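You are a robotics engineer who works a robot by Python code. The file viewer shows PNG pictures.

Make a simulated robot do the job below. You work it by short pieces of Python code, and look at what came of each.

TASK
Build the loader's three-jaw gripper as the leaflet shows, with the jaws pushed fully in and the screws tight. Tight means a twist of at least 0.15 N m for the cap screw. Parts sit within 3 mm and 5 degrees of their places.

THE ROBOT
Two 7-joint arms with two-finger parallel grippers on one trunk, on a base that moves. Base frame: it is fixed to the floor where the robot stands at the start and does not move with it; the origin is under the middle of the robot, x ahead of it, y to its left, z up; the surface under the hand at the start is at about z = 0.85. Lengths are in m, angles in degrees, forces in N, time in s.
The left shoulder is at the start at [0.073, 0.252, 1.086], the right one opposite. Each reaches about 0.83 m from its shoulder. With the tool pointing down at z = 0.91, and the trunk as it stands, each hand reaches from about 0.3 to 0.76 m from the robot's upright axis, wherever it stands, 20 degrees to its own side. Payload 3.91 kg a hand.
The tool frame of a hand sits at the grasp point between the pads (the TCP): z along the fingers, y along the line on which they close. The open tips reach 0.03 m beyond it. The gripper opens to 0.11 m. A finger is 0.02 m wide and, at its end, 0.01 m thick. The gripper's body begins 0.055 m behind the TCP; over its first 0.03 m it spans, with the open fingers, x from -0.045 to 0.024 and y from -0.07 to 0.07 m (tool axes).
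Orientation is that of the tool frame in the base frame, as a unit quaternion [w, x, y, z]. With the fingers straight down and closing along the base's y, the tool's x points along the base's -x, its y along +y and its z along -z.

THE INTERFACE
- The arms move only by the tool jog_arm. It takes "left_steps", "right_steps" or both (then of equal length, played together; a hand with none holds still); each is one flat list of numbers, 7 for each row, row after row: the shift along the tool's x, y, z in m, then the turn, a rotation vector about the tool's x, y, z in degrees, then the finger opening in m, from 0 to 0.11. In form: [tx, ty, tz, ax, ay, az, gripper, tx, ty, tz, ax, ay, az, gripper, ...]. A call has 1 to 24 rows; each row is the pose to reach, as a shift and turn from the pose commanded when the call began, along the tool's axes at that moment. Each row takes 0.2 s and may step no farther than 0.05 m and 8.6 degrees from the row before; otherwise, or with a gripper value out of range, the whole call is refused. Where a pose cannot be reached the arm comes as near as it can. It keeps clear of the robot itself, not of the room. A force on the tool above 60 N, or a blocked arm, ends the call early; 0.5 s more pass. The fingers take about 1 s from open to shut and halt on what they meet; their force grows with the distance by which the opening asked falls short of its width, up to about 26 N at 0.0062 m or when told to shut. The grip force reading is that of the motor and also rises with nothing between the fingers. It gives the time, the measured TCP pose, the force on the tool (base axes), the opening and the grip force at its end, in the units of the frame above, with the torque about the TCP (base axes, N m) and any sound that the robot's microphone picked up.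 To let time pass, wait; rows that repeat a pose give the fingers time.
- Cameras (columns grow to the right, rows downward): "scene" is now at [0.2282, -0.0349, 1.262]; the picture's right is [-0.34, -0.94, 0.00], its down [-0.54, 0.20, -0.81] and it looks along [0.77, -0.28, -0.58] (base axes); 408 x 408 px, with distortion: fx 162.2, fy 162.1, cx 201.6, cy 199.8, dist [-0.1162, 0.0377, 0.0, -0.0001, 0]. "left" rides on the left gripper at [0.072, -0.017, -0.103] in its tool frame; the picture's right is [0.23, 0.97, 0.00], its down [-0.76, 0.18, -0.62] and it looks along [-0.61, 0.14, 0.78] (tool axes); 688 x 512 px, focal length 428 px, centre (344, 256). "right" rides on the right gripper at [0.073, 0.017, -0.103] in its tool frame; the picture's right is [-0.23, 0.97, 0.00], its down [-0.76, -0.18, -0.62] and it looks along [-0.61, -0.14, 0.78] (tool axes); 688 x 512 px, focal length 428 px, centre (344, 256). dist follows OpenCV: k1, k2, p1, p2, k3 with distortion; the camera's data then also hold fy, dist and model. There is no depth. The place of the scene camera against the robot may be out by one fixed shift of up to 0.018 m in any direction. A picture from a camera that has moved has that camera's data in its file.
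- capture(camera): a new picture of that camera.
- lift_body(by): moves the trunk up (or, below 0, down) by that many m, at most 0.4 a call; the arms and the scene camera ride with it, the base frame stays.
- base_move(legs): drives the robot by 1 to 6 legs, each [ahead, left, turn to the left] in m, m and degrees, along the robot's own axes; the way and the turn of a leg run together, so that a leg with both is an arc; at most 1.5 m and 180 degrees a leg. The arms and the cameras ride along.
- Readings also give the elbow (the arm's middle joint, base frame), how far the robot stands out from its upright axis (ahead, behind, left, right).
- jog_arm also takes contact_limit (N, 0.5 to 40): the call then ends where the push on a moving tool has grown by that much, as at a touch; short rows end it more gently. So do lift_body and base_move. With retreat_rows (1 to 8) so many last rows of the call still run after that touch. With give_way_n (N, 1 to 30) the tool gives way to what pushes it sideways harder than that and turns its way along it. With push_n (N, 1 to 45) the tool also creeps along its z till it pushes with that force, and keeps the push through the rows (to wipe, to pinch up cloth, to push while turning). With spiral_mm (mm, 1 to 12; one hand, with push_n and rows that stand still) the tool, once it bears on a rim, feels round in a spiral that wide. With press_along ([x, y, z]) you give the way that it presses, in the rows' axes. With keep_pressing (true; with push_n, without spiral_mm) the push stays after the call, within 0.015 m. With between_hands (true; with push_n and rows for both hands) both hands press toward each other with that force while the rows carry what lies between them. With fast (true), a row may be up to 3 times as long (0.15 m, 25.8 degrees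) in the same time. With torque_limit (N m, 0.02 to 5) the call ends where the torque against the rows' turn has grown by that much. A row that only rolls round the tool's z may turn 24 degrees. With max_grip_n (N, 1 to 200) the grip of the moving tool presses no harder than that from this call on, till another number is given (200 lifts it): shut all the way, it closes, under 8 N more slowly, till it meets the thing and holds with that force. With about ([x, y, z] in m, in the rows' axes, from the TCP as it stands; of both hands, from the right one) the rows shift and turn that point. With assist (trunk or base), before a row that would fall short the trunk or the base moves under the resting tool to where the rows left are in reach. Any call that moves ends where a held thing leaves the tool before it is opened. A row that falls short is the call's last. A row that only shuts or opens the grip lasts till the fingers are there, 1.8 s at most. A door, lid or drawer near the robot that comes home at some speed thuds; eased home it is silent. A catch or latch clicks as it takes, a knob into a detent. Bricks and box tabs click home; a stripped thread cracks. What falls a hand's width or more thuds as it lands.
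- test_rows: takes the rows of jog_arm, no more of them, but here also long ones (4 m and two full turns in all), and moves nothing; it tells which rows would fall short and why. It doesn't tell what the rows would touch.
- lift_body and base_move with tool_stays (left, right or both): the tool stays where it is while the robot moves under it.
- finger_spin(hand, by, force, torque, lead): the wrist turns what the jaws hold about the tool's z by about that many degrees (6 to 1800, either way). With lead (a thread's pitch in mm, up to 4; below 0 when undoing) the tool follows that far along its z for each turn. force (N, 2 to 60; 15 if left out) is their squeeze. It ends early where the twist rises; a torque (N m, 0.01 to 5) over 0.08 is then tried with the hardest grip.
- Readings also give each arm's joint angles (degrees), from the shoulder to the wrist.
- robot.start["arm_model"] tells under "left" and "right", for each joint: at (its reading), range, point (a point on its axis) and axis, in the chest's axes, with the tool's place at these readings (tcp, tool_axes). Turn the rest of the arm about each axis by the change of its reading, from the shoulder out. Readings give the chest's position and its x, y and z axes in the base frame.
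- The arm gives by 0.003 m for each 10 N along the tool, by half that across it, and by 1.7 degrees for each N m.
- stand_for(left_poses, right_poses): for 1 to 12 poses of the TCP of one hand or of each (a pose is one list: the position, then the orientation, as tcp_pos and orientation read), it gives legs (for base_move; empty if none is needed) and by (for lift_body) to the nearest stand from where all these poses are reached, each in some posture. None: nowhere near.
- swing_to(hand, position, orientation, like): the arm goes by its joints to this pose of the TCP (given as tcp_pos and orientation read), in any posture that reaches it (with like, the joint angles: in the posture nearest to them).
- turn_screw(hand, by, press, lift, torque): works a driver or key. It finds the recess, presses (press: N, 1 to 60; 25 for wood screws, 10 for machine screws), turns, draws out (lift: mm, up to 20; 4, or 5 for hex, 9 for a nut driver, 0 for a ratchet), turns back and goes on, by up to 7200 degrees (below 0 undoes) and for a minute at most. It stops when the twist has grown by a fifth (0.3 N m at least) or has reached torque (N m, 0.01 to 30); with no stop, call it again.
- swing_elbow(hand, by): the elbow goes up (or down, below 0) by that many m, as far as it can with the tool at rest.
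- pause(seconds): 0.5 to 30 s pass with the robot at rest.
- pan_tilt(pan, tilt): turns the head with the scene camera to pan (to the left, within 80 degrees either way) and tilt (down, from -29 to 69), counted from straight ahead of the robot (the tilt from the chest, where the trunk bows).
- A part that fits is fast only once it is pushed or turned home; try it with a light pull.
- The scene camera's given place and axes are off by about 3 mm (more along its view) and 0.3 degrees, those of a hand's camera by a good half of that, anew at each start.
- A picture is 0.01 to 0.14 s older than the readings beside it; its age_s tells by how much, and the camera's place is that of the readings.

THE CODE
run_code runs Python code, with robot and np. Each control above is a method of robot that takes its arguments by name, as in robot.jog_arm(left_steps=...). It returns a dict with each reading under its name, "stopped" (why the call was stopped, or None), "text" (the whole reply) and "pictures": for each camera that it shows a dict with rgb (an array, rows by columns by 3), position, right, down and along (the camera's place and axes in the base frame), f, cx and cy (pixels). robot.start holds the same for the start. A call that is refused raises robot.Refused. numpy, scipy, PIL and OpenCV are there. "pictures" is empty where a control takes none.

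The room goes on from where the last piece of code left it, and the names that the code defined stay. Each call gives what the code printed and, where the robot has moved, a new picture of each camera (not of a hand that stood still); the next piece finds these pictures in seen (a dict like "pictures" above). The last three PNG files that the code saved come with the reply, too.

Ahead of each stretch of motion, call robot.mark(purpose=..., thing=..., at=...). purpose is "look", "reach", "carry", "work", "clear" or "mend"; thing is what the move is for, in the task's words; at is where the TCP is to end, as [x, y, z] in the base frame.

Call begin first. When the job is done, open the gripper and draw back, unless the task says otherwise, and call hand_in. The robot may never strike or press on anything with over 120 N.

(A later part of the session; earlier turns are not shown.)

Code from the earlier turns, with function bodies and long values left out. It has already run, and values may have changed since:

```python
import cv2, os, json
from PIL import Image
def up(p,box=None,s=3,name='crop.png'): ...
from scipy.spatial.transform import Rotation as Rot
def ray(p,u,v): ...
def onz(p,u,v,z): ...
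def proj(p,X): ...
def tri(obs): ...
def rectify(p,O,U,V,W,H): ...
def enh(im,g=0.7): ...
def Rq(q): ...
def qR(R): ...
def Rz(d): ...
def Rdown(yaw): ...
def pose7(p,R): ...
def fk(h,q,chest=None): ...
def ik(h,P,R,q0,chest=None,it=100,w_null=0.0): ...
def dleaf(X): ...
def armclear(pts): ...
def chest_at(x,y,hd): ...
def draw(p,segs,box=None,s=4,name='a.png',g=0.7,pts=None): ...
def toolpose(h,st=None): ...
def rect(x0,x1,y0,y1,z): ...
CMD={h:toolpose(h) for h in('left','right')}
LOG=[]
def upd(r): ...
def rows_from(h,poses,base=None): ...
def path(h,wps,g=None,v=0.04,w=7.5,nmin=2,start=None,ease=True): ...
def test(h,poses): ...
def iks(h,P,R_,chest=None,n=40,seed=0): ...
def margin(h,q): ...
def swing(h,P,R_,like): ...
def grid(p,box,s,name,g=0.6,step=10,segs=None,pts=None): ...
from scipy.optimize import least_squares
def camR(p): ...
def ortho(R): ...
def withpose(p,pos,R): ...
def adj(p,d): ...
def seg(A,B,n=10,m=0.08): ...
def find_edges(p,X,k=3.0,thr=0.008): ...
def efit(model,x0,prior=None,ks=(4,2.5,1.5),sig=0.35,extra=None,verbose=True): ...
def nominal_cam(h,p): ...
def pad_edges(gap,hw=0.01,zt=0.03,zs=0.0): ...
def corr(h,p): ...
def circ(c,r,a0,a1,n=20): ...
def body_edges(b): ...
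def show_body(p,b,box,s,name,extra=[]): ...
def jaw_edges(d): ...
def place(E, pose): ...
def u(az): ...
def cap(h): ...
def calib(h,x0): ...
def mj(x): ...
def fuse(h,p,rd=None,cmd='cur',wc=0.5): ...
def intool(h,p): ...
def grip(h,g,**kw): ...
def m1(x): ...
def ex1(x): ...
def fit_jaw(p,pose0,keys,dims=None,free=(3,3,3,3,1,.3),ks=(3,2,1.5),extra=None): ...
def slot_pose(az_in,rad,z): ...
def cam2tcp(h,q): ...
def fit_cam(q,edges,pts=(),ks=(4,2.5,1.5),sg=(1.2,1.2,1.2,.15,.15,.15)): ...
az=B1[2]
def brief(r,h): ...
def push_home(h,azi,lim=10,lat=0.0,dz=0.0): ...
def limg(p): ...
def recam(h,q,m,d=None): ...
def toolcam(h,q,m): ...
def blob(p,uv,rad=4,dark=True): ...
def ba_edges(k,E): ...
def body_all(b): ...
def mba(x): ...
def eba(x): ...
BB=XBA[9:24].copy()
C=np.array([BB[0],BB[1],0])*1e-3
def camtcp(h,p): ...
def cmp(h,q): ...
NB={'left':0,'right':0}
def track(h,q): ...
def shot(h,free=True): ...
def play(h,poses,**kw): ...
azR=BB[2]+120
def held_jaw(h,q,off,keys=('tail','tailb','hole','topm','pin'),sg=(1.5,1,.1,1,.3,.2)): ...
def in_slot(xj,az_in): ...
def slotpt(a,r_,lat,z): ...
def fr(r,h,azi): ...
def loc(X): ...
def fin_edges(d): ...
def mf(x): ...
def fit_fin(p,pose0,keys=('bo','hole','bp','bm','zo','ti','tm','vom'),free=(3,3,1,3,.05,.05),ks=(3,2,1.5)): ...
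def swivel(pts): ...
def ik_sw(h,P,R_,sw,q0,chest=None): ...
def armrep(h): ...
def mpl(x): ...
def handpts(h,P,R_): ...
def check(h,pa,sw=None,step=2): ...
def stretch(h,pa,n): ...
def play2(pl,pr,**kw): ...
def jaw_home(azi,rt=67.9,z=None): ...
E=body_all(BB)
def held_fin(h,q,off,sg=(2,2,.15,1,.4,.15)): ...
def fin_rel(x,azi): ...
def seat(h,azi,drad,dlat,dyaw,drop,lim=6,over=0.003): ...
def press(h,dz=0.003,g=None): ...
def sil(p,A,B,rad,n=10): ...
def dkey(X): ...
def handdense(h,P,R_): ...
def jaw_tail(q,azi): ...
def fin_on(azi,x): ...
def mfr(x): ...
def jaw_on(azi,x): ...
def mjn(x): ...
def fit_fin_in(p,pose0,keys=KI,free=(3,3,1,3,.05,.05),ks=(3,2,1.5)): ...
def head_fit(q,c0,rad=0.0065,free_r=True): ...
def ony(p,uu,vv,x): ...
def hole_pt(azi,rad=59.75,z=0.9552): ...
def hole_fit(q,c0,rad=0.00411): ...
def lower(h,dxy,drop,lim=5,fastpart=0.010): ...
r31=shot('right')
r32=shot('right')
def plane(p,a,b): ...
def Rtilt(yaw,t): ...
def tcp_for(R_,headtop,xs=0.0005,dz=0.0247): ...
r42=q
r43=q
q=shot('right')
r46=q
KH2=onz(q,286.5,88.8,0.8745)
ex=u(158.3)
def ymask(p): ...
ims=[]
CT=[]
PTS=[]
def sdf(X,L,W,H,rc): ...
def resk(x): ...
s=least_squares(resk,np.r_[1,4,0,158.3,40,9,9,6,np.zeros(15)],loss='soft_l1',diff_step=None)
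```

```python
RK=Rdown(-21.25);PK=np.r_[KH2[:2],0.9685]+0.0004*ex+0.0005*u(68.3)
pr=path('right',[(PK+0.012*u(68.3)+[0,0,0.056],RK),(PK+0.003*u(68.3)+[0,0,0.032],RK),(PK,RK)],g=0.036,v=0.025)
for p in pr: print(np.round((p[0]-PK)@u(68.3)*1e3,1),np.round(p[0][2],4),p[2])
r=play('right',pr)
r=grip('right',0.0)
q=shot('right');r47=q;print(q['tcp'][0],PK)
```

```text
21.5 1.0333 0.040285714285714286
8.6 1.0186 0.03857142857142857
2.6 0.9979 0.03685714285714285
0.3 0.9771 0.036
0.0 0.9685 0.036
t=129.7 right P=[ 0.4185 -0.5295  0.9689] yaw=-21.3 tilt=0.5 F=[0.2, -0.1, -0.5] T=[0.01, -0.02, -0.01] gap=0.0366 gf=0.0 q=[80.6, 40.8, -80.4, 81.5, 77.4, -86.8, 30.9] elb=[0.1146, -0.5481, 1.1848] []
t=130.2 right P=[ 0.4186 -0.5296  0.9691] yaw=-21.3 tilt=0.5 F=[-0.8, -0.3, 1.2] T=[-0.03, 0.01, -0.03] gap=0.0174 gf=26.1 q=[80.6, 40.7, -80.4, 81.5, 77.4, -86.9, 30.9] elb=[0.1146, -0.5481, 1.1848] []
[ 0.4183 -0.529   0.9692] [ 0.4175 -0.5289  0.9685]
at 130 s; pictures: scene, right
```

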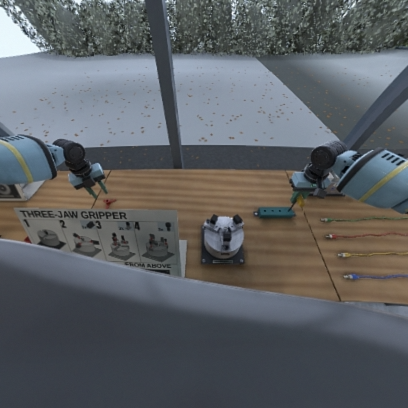

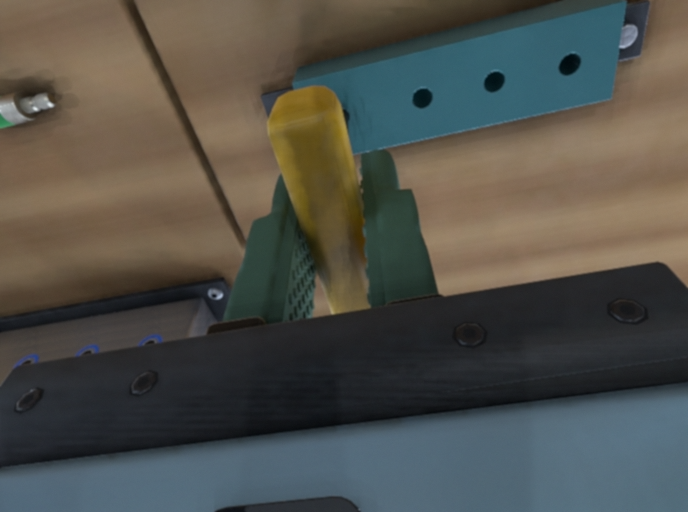

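```python
grid(q,(320,40,600,150),4,'b.png')
hs=[onz(q,a,b,0.8745) for a,b in[(422.3,97.8),(494.3,81.2),(569.6,64.3)]];print(hs)
PKg,RKg=CMD['right'];KREF=(q['tcp'],hs,PKg.copy(),RKg.copy())
SR=hole_pt(azR,59.75,0.967)
Ph=np.r_[SR[:2],1.094]-0.02*u(95);Rh=Rdown(45)
pr=[(PKg+[0,0,s],RKg,0.0) for s in(0.008,0.022)]
pr+=path('right',[(PKg+[0,0.003,0.05],RKg),([0.416,-0.47,1.07],Rdown(-4)),([0.413,-0.37,1.094],Rdown(25)),(Ph,Rh)],start=(PKg+[0,0,0.022],RKg))
print(len(pr));test('right',pr)
robot.mark(purpose='carry',thing='hex key',at=[float(SR[0]),float(SR[1]),1.085])
r=play('right',pr)
q=shot('right');r48=q;print(q['tcp'][0])
grid(q,(260,20,460,250),4,'a.png',segs=[circ(SR,0.0064,0,360,30)])
sc=cap('scene');P,R_=q['tcp'];grid(sc,(215,170,275,240),12,'c.png',pts=[P+R_@[0,0,z] for z in(0,0.10,0.117)]+[SR])
```

```text
[array([ 0.4321, -0.4935,  0.8745]), array([ 0.4437, -0.4635,  0.8745]), array([ 0.4554, -0.4336,  0.8745])]
13
test: every row is in reach
t=133.2 right P=[ 0.4112 -0.291   1.0918] yaw=45.0 tilt=0.0 F=[0.3, -0.3, -1.7] T=[0.02, -0.02, 0.01] gap=0.0174 gf=25.8 q=[91.6, 25.2, -78.8, 107.6, 87.3, -99.9, 6.1] elb=[0.1989, -0.5103, 1.2308] []
[ 0.4118 -0.2917  1.0921]
at 133 s; pictures: scene, right, b.png, a.png, c.png
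```

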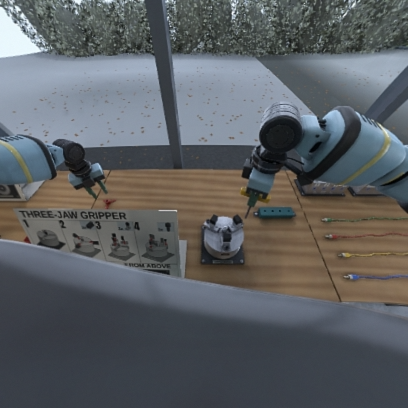

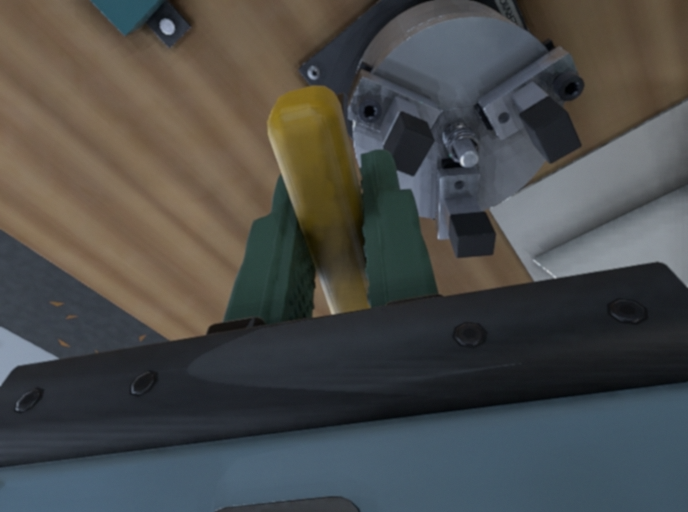

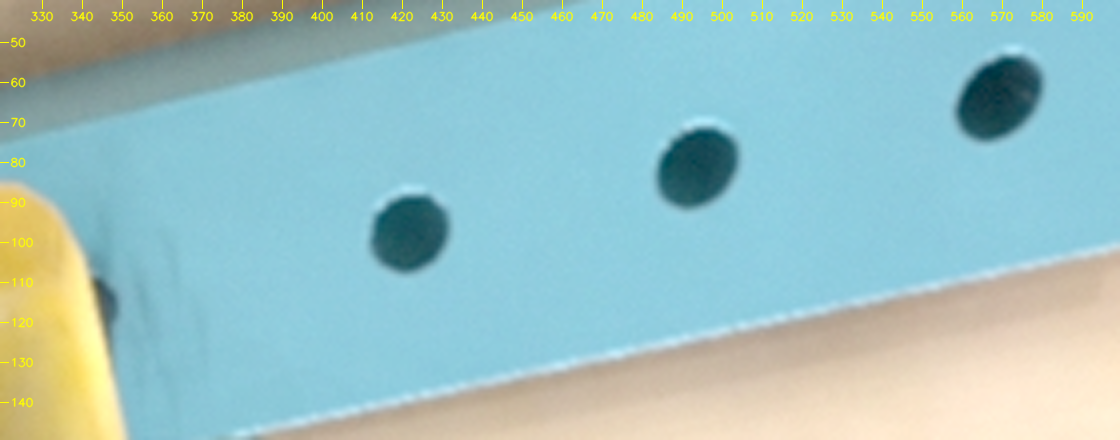

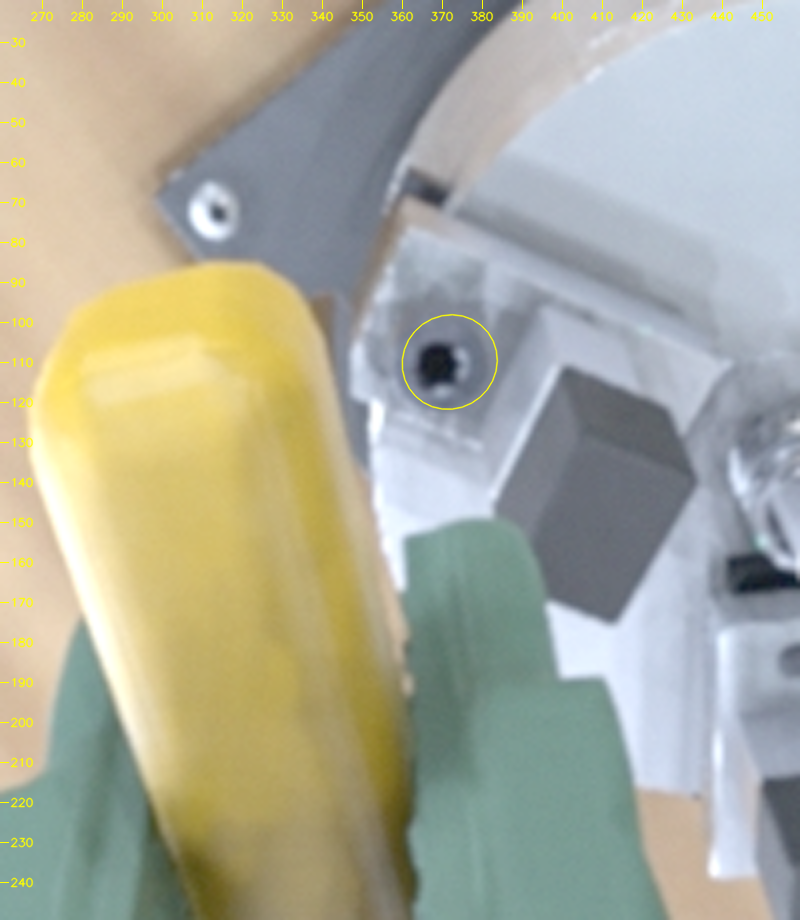

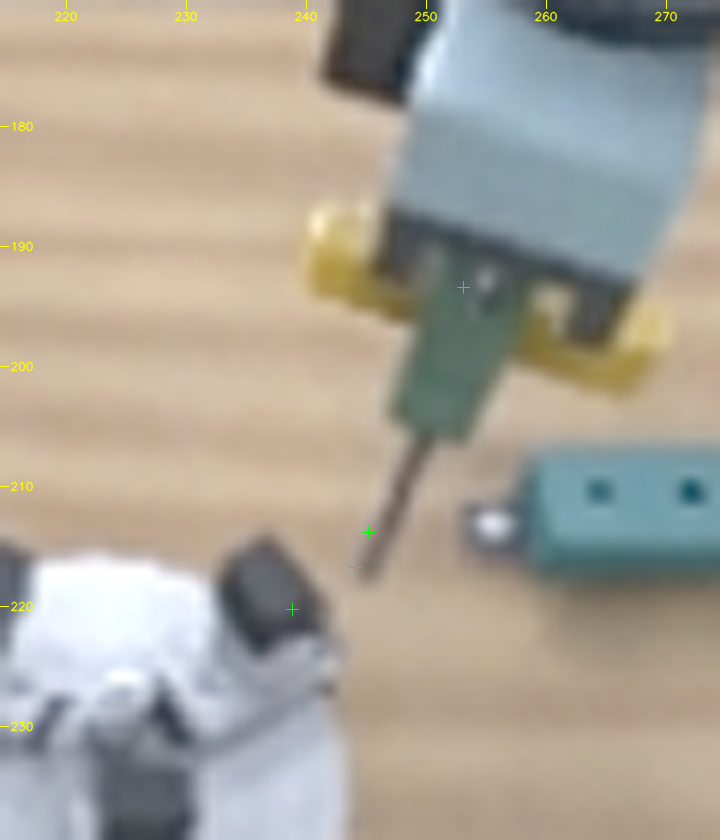

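```python
P7,R7=r47['tcp']
hs=[onz(r47,a,b,0.8745) for a,b in[(422.0,97.6),(493.9,81.1),(569.3,63.8)]]
h6=[onz(r46,a/2-.25,b/2-.25,0.8745) for a,b in[(694,147),(801,120),(910,93)]]
KH7=KH2+(np.mean(hs,0)-np.mean(h6,0));print(KH7,'in tool',R7.T@(KH7-P7)*1e3)
grid(r47,(325,95,365,140),14,'a.png',segs=[circ(KH7,0.0038,0,360,30)])
grid(q,(350,90,395,135),14,'b.png',segs=[circ(onz(q,370.2,110.3,0.967),0.0064,0,360,30)])
print(onz(q,370.2,110.3,0.967),SR)
grid(q,(545,60,600,115),12,'c.png',segs=[circ(hole_pt(az,59.75,0.967),0.0064,0,360,30)])
```

```text
[ 0.4184 -0.5291  0.8745] in tool [-0.2546  0.5308 94.7242]
[ 0.4101 -0.274   0.967 ] [ 0.4096 -0.2732  0.967 ]
at 133 s; pictures: a.png, b.png, c.png
```

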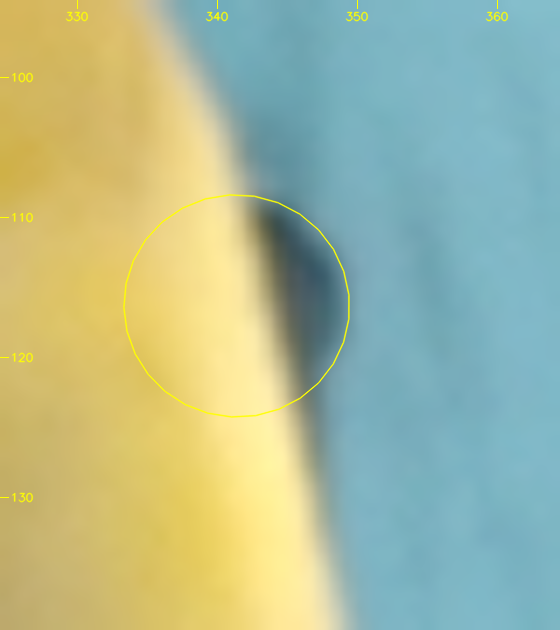

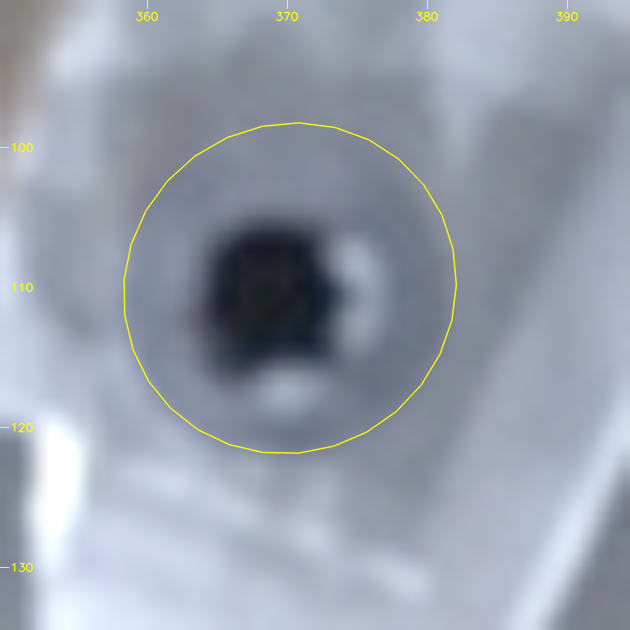

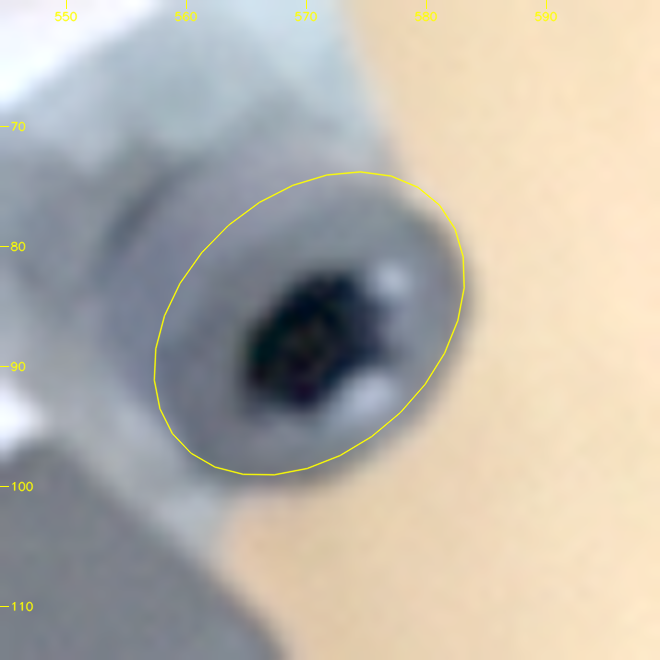

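```python
TIP=np.array([-0.0002,0.0004,0.112])
def over(q,S,gap=0.006,R_=None):
    P,Rm=q['tcp'];P0,R0=CMD['right']
    tip=P+Rm@TIP;d=np.array(S)+[0,0,gap]-tip
    return P0+d,R0
def screw(by=1800,torque=0.25,press=10):
    r=robot.turn_screw(hand='right',by=by,press=press,lift=5,torque=torque);upd(r);LOG.append(r)
    CMD['right']=toolpose('right',r);NB['right']=0;brief(r,'right');return r
S=onz(q,370.3,111.8,0.9665);print(S)
Pt,Rt=over(q,S);P0=CMD['right'][0];print(Pt)
r=play('right',[(P0+(Pt-P0)*[.6,.6,.3],Rt,0.0),(Pt,Rt,0.0)])
q=shot('right');r49=q;print(q['tcp'][0]+q['tcp'][1]@TIP)
grid(q,(280,20,480,200),5,'a.png',segs=[circ(S,0.0064,0,360,30),circ(C.tolist()+[0.9396] if len(C)==2 else C,0.064,0,360,90)])
```

```text
[ 0.4109 -0.2733  0.9665]
[ 0.411  -0.2744  1.0856]
t=134.0 right P=[ 0.4114 -0.2756  1.0882] yaw=44.8 tilt=0.5 F=[0.9, -1.6, 7.0] T=[-0.14, -0.02, -0.02] gap=0.0174 gf=26.6 q=[91.3, 23.0, -79.2, 107.8, 86.5, -99.9, 8.6] elb=[0.2067, -0.5008, 1.228] []
[ 0.412  -0.2756  0.9755]
at 134 s; pictures: scene, right, a.png
```

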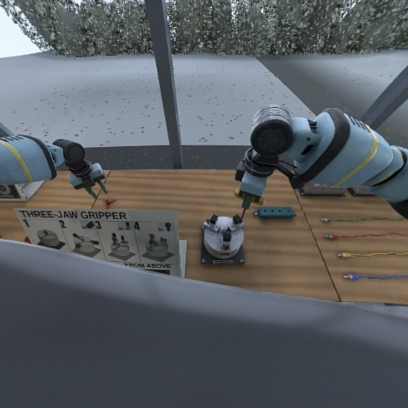

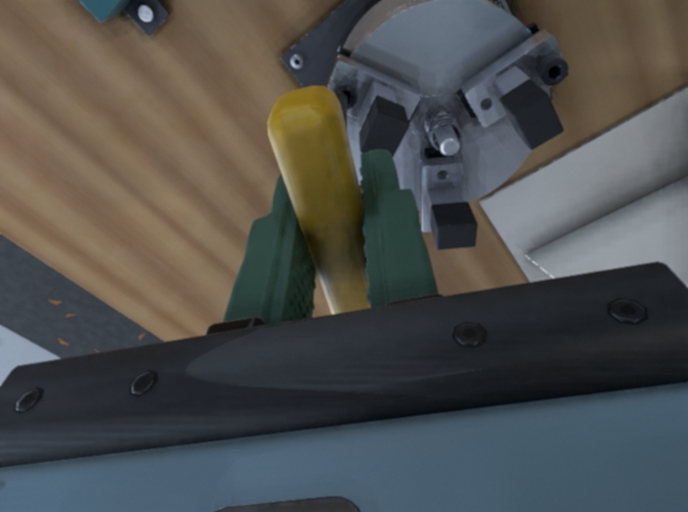

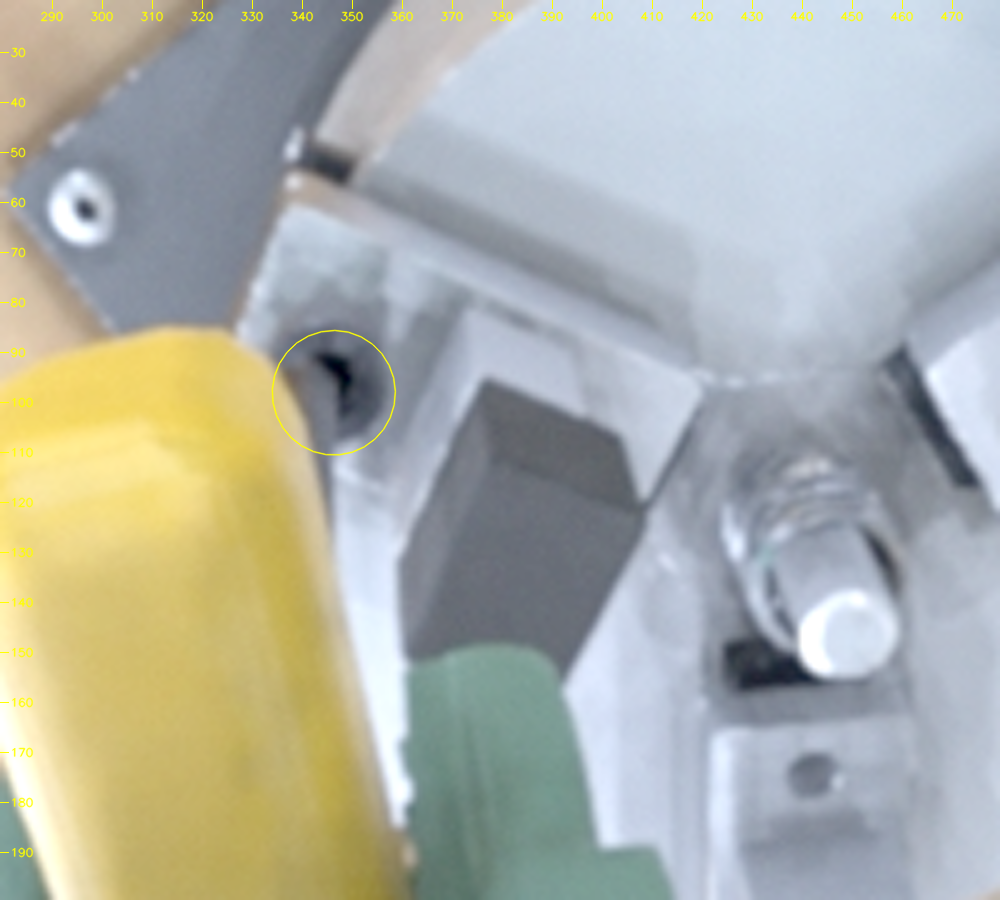

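```python
P0,R0=CMD['right']
r=play('right',[(np.r_[P0[0]-0.0003,P0[1]+0.0002,1.093],R0,0.0)])
q=shot('right');r50=q;print(q['tcp'][0])
grid(r49,(325,75,370,120),16,'a.png',g=0.45)
grid(q,(325,75,370,120),16,'b.png',g=0.45)
```

```text
t=134.7 right P=[ 0.4122 -0.2738  1.0919] yaw=44.8 tilt=0.1 F=[0.0, 0.1, -0.8] T=[0.01, 0.03, -0.01] gap=0.0174 gf=25.4 q=[91.6, 23.0, -78.8, 107.8, 87.3, -100.1, 8.6] elb=[0.2102, -0.5017, 1.2287] []
[ 0.4121 -0.2739  1.0929]
at 135 s; pictures: scene, right, a.png, b.png
```

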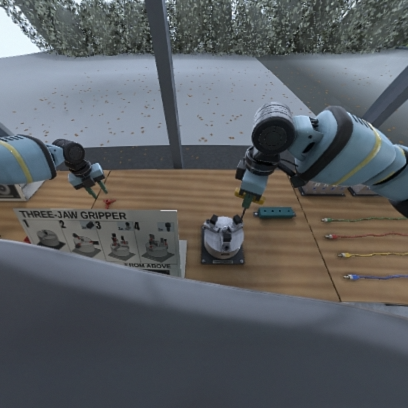

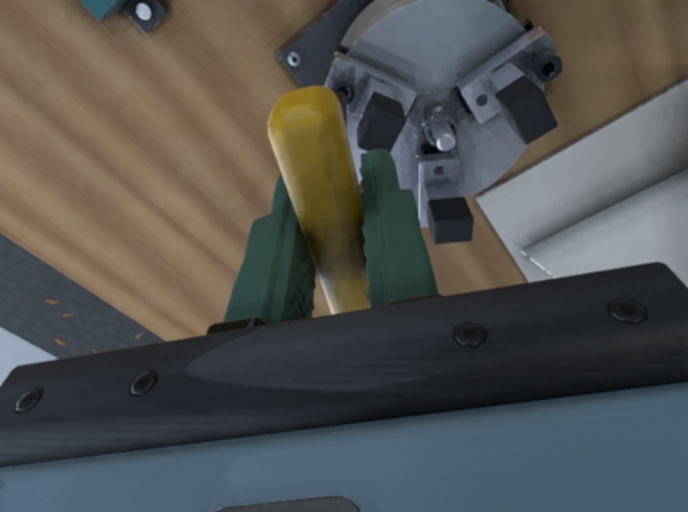

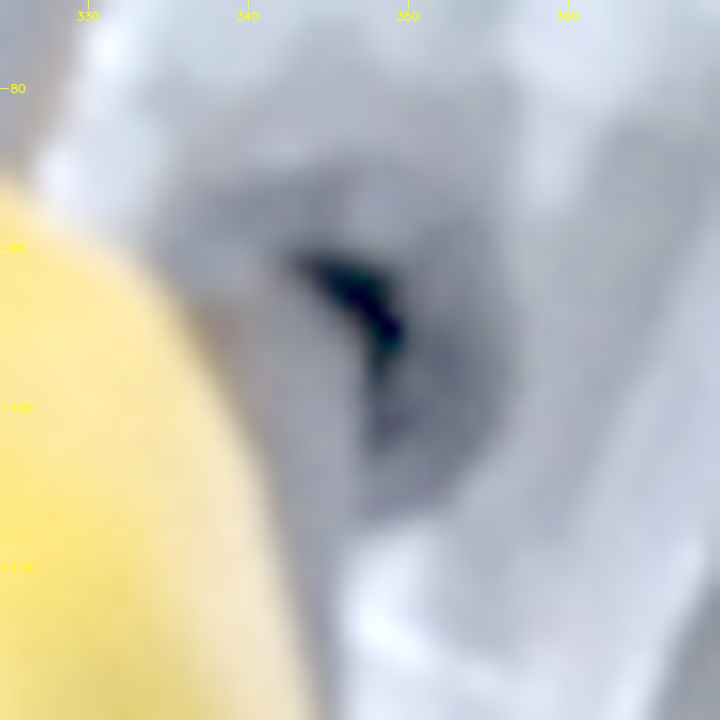

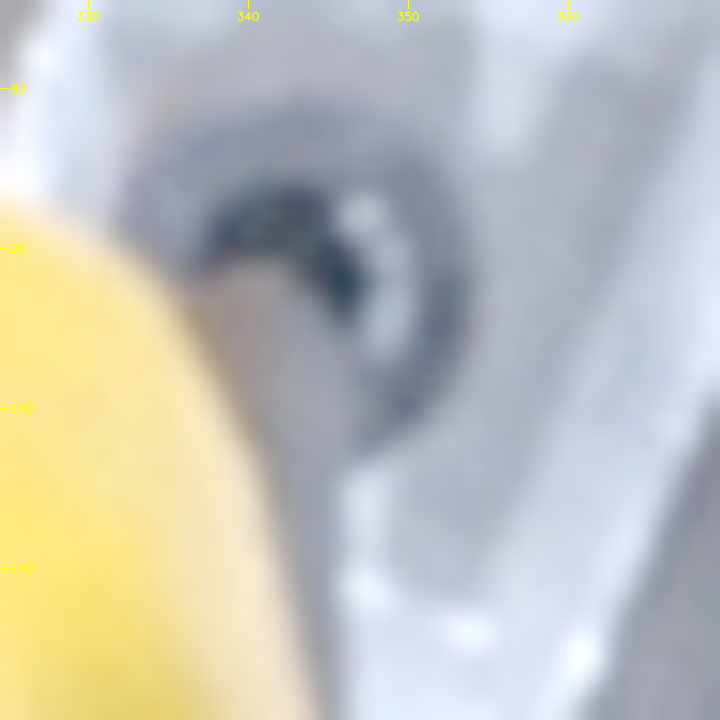

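```python
qi=intool('right',q)
for L in(0.115,0.118,0.121):
    print(L,onz(qi,340.8,97.3,L)*1e3,onz(qi,343.3,92.6,L+0.0048)*1e3,'touching:',onz(qi,345.3,96.0,L)*1e3)
print(proj(qi,[0,0,0.118]))
for z in(0.9665,0.970,0.973): print(z,onz(r48,370.3,111.8,z),onz(r49,345.3,96,z),onz(r50,343.3,92.6,z))
print(SR)
```

```text
0.115 [  1.987    0.6583 115.    ] [  2.4746   2.0658 119.8   ] touching: [  2.1023   3.0182 115.    ]
0.118 [  1.0261   0.4137 118.    ] [  1.5409   1.8454 122.8   ] touching: [  1.143   2.806 118.   ]
0.121 [  0.0652   0.1692 121.    ] [  0.6072   1.625  125.8   ] touching: [  0.1837   2.5938 121.    ]
[340.478   99.4549]
0.9665 [ 0.4109 -0.2733  0.9665] [ 0.4102 -0.2744  0.9665] [ 0.4107 -0.2732  0.9665]
0.97 [ 0.41   -0.2742  0.97  ] [ 0.4092 -0.275   0.97  ] [ 0.4097 -0.2738  0.97  ]
0.973 [ 0.4091 -0.2749  0.973 ] [ 0.4084 -0.2755  0.973 ] [ 0.4089 -0.2743  0.973 ]
[ 0.4096 -0.2732  0.967 ]
at 135 s; pictures: none, as the robot has not moved
```

```python
TIP=np.array([0.0004,0.0002,0.119])
P0,R0=CMD['right']
robot.mark(purpose='work',thing='first cap screw',at=[0.410,-0.273,1.08])
r=play('right',[(P0+R0@[0.0005,0.0013,0],R0,0.0)])
r=screw(by=2160)
print(r['text'])
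q=shot('right',free=False);r51=q
```

```text
t=135.2 right P=[ 0.4108 -0.2736  1.0919] yaw=44.8 tilt=0.1 F=[-0.1, 0.9, 0.1] T=[0.0, 0.0, 0.01] gap=0.0174 gf=25.5 q=[91.5, 23.2, -78.8, 108.2, 87.3, -100.1, 8.9] elb=[0.2057, -0.5018, 1.2292] []
t=198.7 right P=[ 0.4095 -0.2755  1.0881] yaw=-82.7 tilt=0.7 F=[-0.2, 0.7, -0.3] T=[-0.01, 0.03, 0.02] gap=0.0174 gf=26.1 q=[84.1, 21.9, -71.1, 108.8, 81.5, -107.0, 135.7] elb=[0.2081, -0.4944, 1.1928] ['turned: 402.0']
t: 198.7
left_tcp_pos: [0.75, 0.1868, 0.9462]
left_orientation: [0.002, 0.995, 0.102, -0.002]
left_wrist_force: [0.4, -0.4, 0.9]
left_wrist_torque: [-0.01, 0.0, -0.04]
left_finger_gap: 0.0356
left_finger_force: 0.1
left_joint angles: [97.5, 68.0, -111.6, 82.0, 93.4, -68.6, -124.4]
left_elbow: [0.5224, 0.3662, 1.2475]
right_tcp_pos: [0.4095, -0.2755, 1.0881]
right_orientation: [0.006, 0.661, 0.751, 0.0]
right_wrist_force: [-0.2, 0.7, -0.3]
right_wrist_torque: [-0.01, 0.03, 0.02]
right_finger_gap: 0.0174
right_finger_force: 26.1
right_joint angles: [84.1, 21.9, -71.1, 108.8, 81.5, -107.0, 135.7]
right_elbow: [0.2081, -0.4944, 1.1928]
trunk travel left (down, up): [-0.512, 0.003]
robot x, y, heading: [0.1116, -0.0321, -30.6]
stands out: [0.506, 0.28, 0.617, 0.416]
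chest position: [0.0981, -0.0233, 1.2617]
chest axes: [[0.8539, -0.5032, -0.1324], [0.5077, 0.8615, 0.0], [0.1141, -0.0672, 0.9912]]
head pan, tilt: [10.0, 52.2]
turned: 402.0
at 199 s; pictures: scene, right
```

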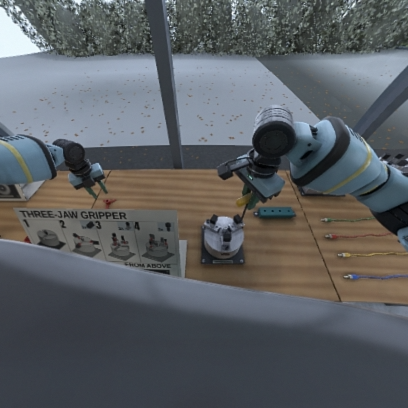

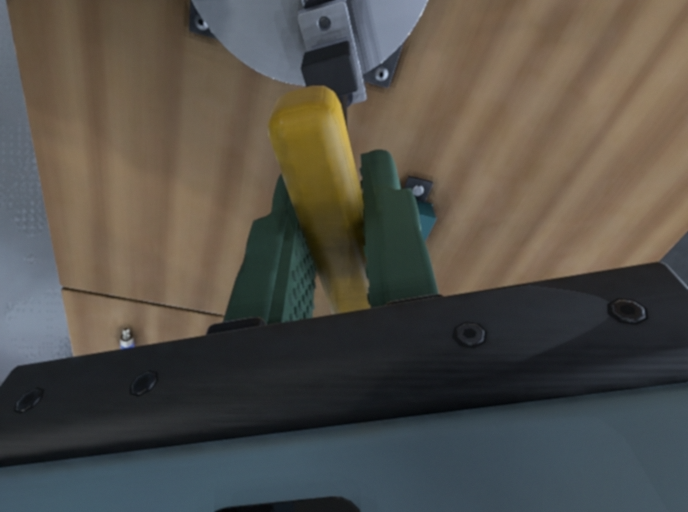

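```python
P,R_=q['tcp'];print(P,P+R_@TIP,np.degrees(R_[:2,2]))
grid(q,(180,0,440,160),5,'a.png',g=0.5,segs=[circ(np.r_[C[:2],0.9396],0.064,0,360,90),circ(hole_pt(azR,27.1),0.003,0,360,20),circ(hole_pt(azR,59.75,0.9686),0.0064,0,360,20)])
a=r50['rgb'][70:330,240:400];b=q['rgb'][70:330,240:400]
Image.fromarray(np.hstack([enh(a,.6),enh(b,.6)])).resize((1280,1040),Image.BICUBIC).save('b.png')
```

```text
[ 0.41   -0.2756  1.0883] [ 0.4111 -0.2762  0.9693] [ 0.4941 -0.4833]
at 199 s; pictures: a.png, b.png
```

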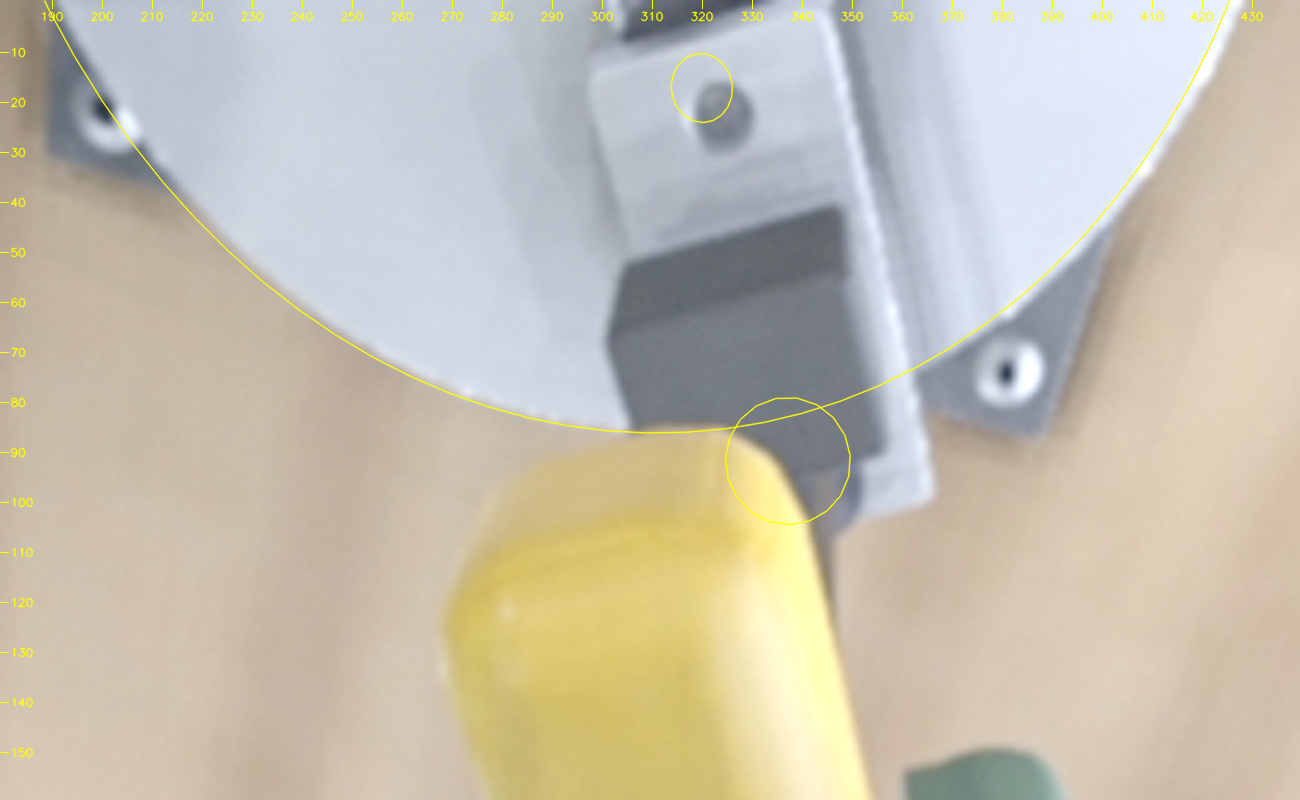

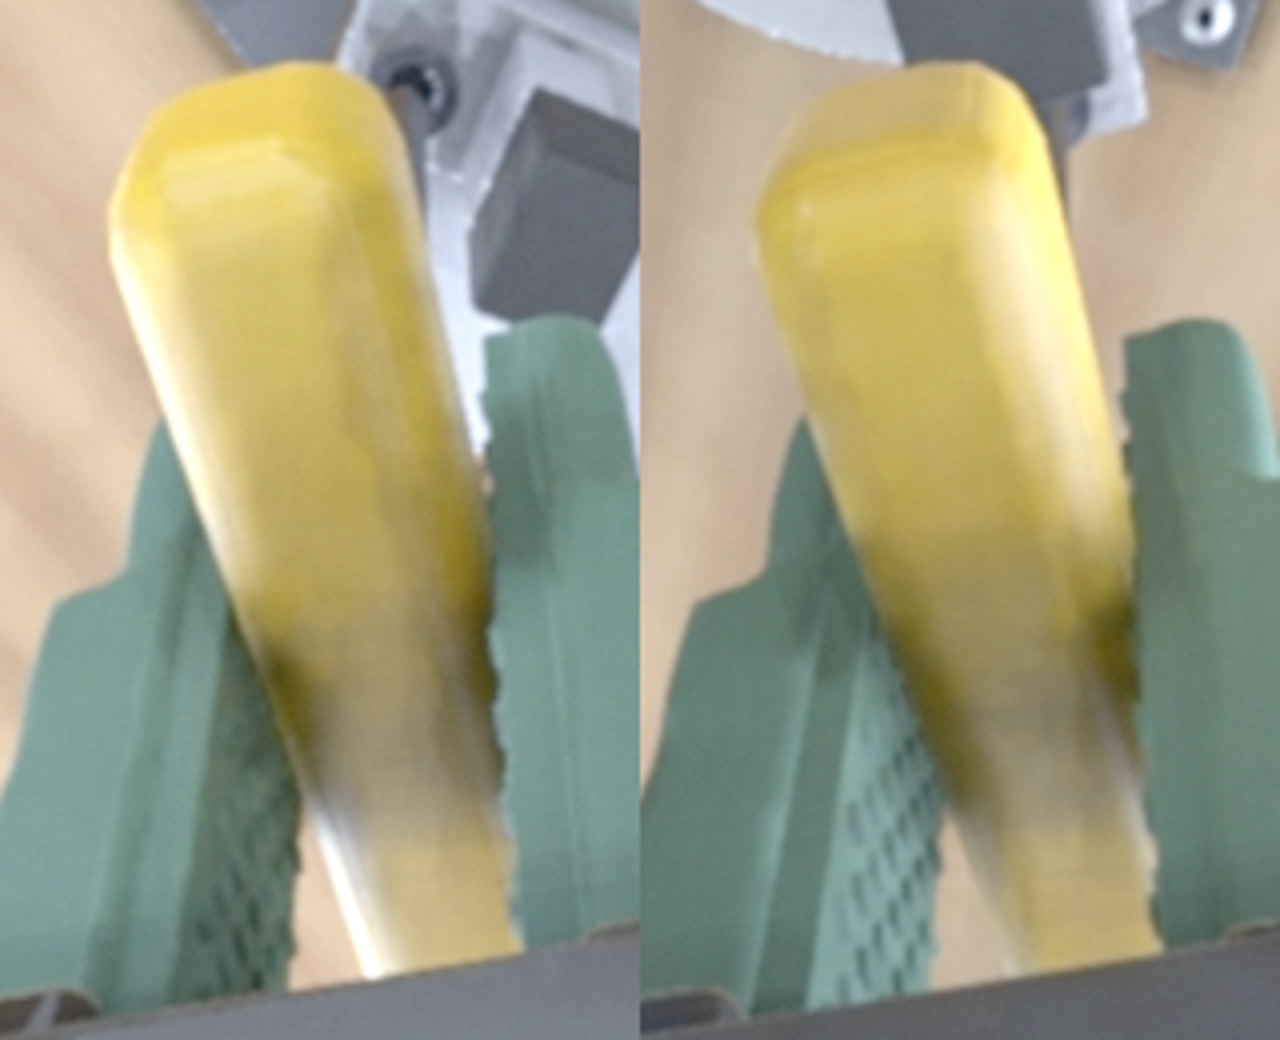

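```python
r=screw(by=2160)
q=shot('right',free=False);r52=q
P,R_=q['tcp'];print(P,P+R_@TIP,np.degrees(R_[:2,2]))
grid(q,(220,0,480,200),4,'a.png',g=0.5,segs=[circ(np.r_[C[:2],0.9396],0.064,0,360,90),circ(hole_pt(azR,27.1),0.003,0,360,20)])
```

```text
t=253.6 right P=[ 0.4097 -0.2774  1.0858] yaw=-82.6 tilt=0.9 F=[-0.1, 0.5, -0.8] T=[-0.03, -0.01, -0.03] gap=0.0174 gf=26.2 q=[85.4, 22.4, -73.3, 108.7, 82.1, -105.3, 135.7] elb=[0.2029, -0.4955, 1.1981] ['turned: 897.0']
[ 0.4101 -0.2772  1.0854] [ 0.4111 -0.2786  0.9664] [ 0.3877 -0.853 ]
at 254 s; pictures: scene, right, a.png
```

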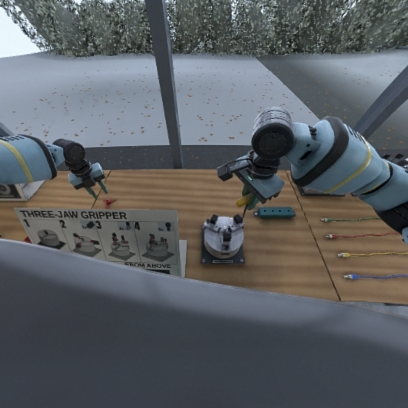

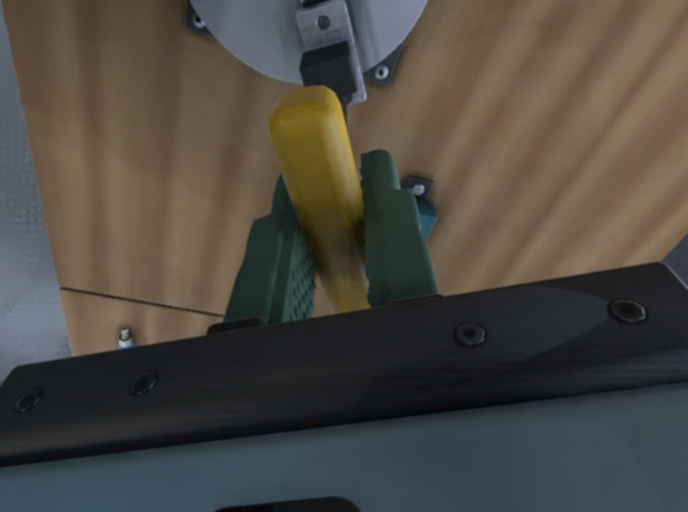

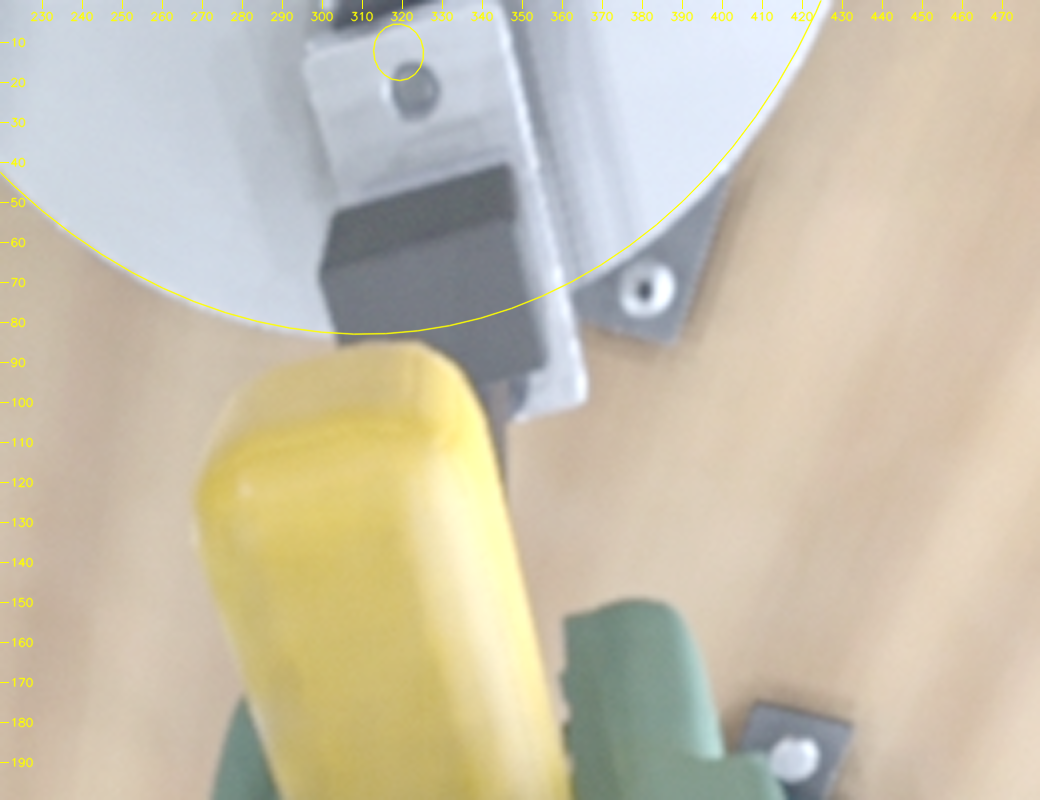

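```python
r=screw(by=2160)
q=shot('right',free=False);r53=q
P,R_=q['tcp'];print(P,P+R_@TIP,np.degrees(R_[:2,2]))
grid(q,(220,0,480,200),4,'a.png',g=0.5,segs=[circ(np.r_[C[:2],0.9396],0.064,0,360,90),circ(hole_pt(azR,27.1),0.003,0,360,20)])
```

```text
t=271.1 right P=[ 0.41   -0.2775  1.0781] yaw=85.5 tilt=0.8 F=[0.3, 0.9, -0.7] T=[0.01, 0.02, 0.0] gap=0.0174 gf=25.8 q=[91.4, 24.5, -81.2, 108.8, 86.5, -96.9, -32.5] elb=[0.1983, -0.5061, 1.2285] ['turned: 188.0', 'stopped: the twist has grown']
[ 0.4097 -0.2775  1.0784] [ 0.4106 -0.2767  0.9594] [0.5255 0.5725]
at 271 s; pictures: scene, right, a.png
```

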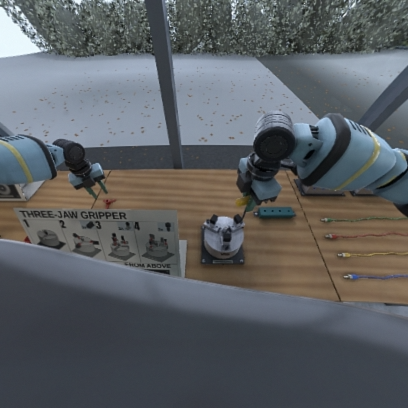

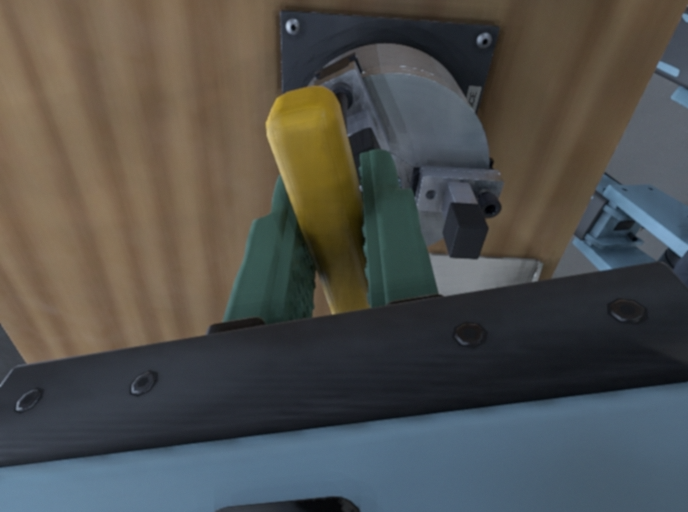

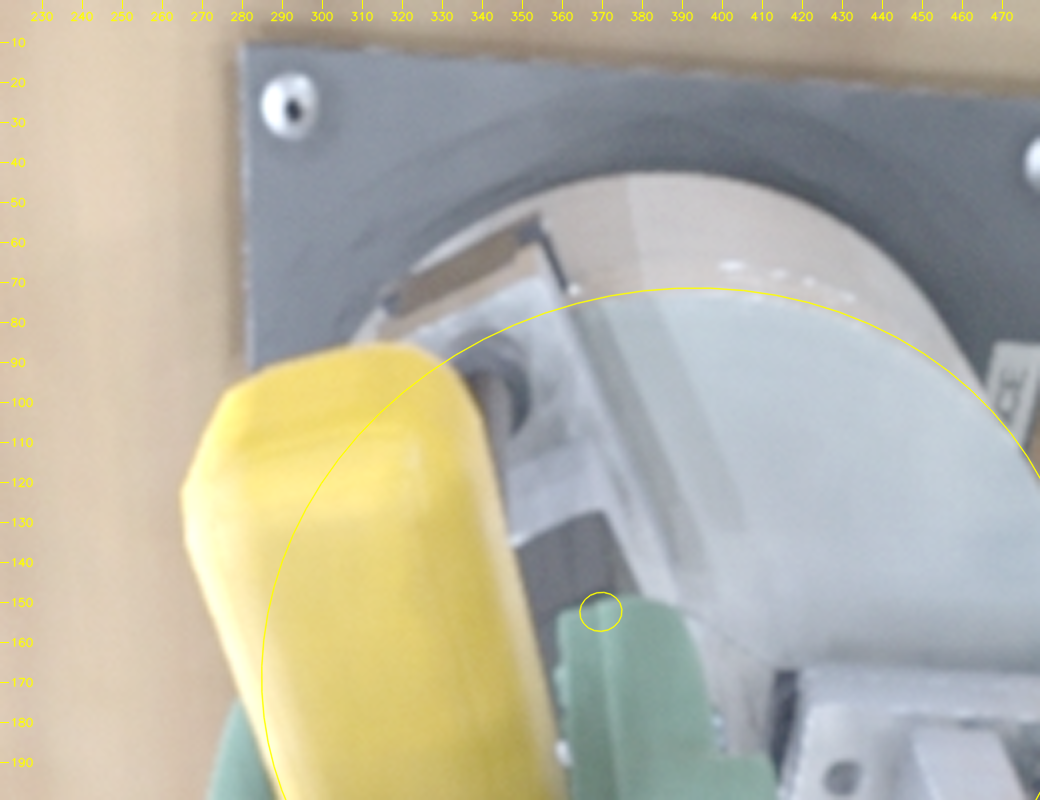

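```python
def scr_pts(q,keys,show=True):
    out=[]
    for k,uv in keys.items(): out.append((E['scr'][k],np.array(uv,float)));print(k,np.round(proj(q,E['scr'][k]),1),uv)
    return out
for k in E['scr']: print(k,np.round(proj(q,E['scr'][k]),1))
grid(q,(275,8,310,43),12,'a.png',g=0.5);grid(q,(467,23,502,58),12,'b.png',g=0.5)
qq=fit_cam(q,[E['rim'](-160,-105) if 0 else circ(np.r_[C[:2],0.9396],0.064,-172,-100,24),circ(np.r_[C[:2],BB[12]*1e-3],0.064,-150,-70,24)],pts=[(E['scr']['FR'],np.array([292,25.6])),(E['scr']['NR'],np.array([484.5,40]))])
F_=fin_on(azR,[68.6+3.8,0,943.7,0])
grid(qq,(290,35,410,150),8,'c.png',g=0.5,segs=[F_[k] for k in('bo','bp','bm','go')]+[circ(np.r_[C[:2],0.9396],0.064,-172,-100,24)])
```

```text
NR [484.7  40.3]
NL [443.9 202.5]
FR [293.7  26. ]
FL [294.9 193.5]
edge res: -0.0/23 0.1/24
cam [ 0.494  -0.6773  0.7021  0.0248 -0.0209  0.0646] [0.5657 0.3491 0.6092 0.0706 0.1044 0.0853]
at 271 s; pictures: a.png, b.png, c.png
```

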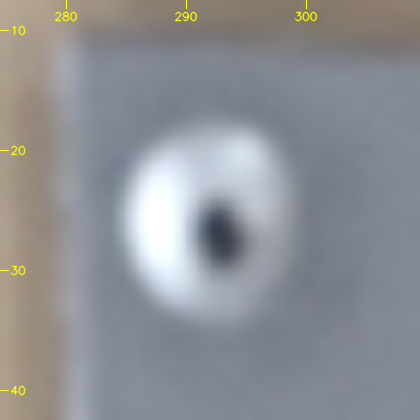

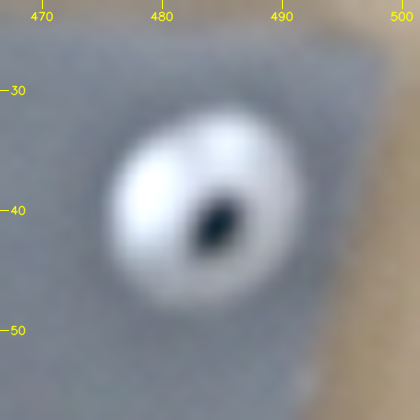

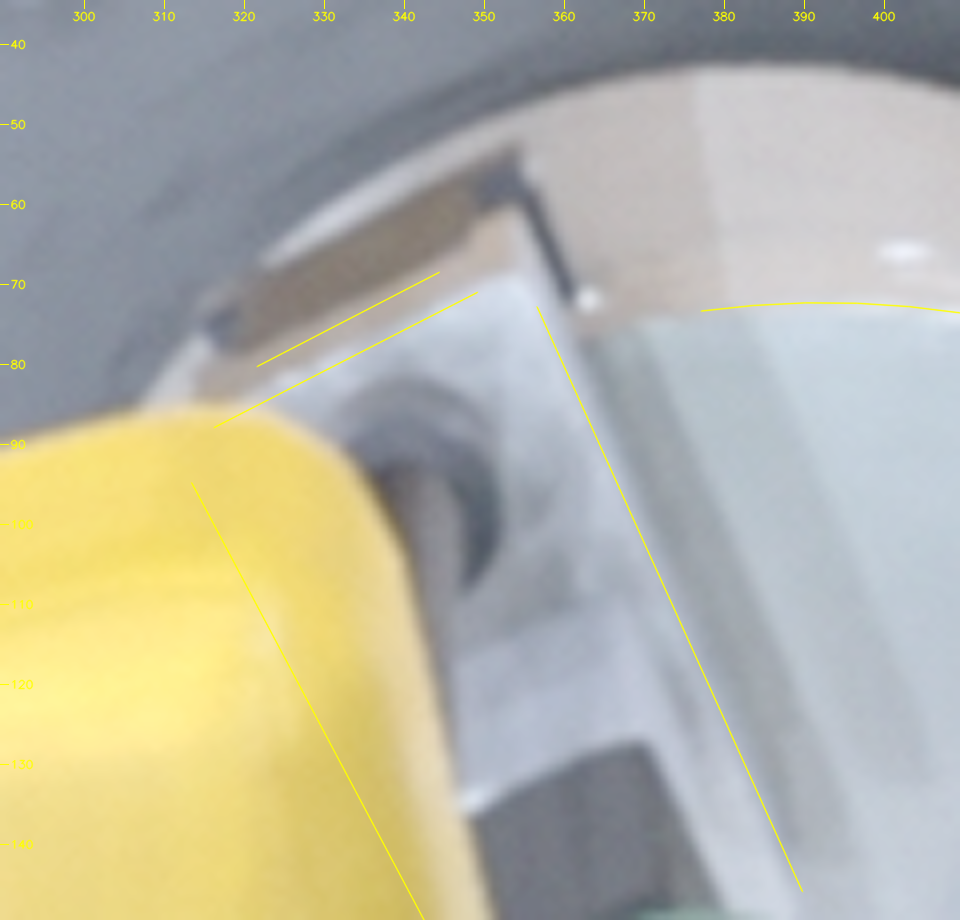

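```python
P0,R0=CMD['right']
def roll(R_,a): return R_@Rot.from_rotvec([0,0,np.radians(a)]).as_matrix()
rows=[]
for a in np.arange(1.5,18.1,1.5): rows+=[0,0,0,0,0,float(a),0.0]
r=robot.jog_arm(right_steps=rows,torque_limit=0.22);upd(r);LOG.append(r);brief(r,'right')
P1,R1=toolpose('right',r);print('rolled',np.degrees(Rot.from_matrix(R0.T@R1).as_rotvec()))
```

```text
t=273.2 right P=[ 0.4101 -0.2771  1.0782] yaw=75.8 tilt=0.8 F=[-0.1, 0.7, 0.1] T=[0.03, 0.01, 0.03] gap=0.0174 gf=25.8 q=[91.0, 24.4, -80.9, 108.8, 86.2, -97.3, -22.7] elb=[0.201, -0.5064, 1.2278] ['stopped in row 8 (right hand): the torque grew by the amount asked; the commanded pose is now the measured one']
rolled [0.227  0.1926 9.7596]
at 273 s; pictures: scene, right
```

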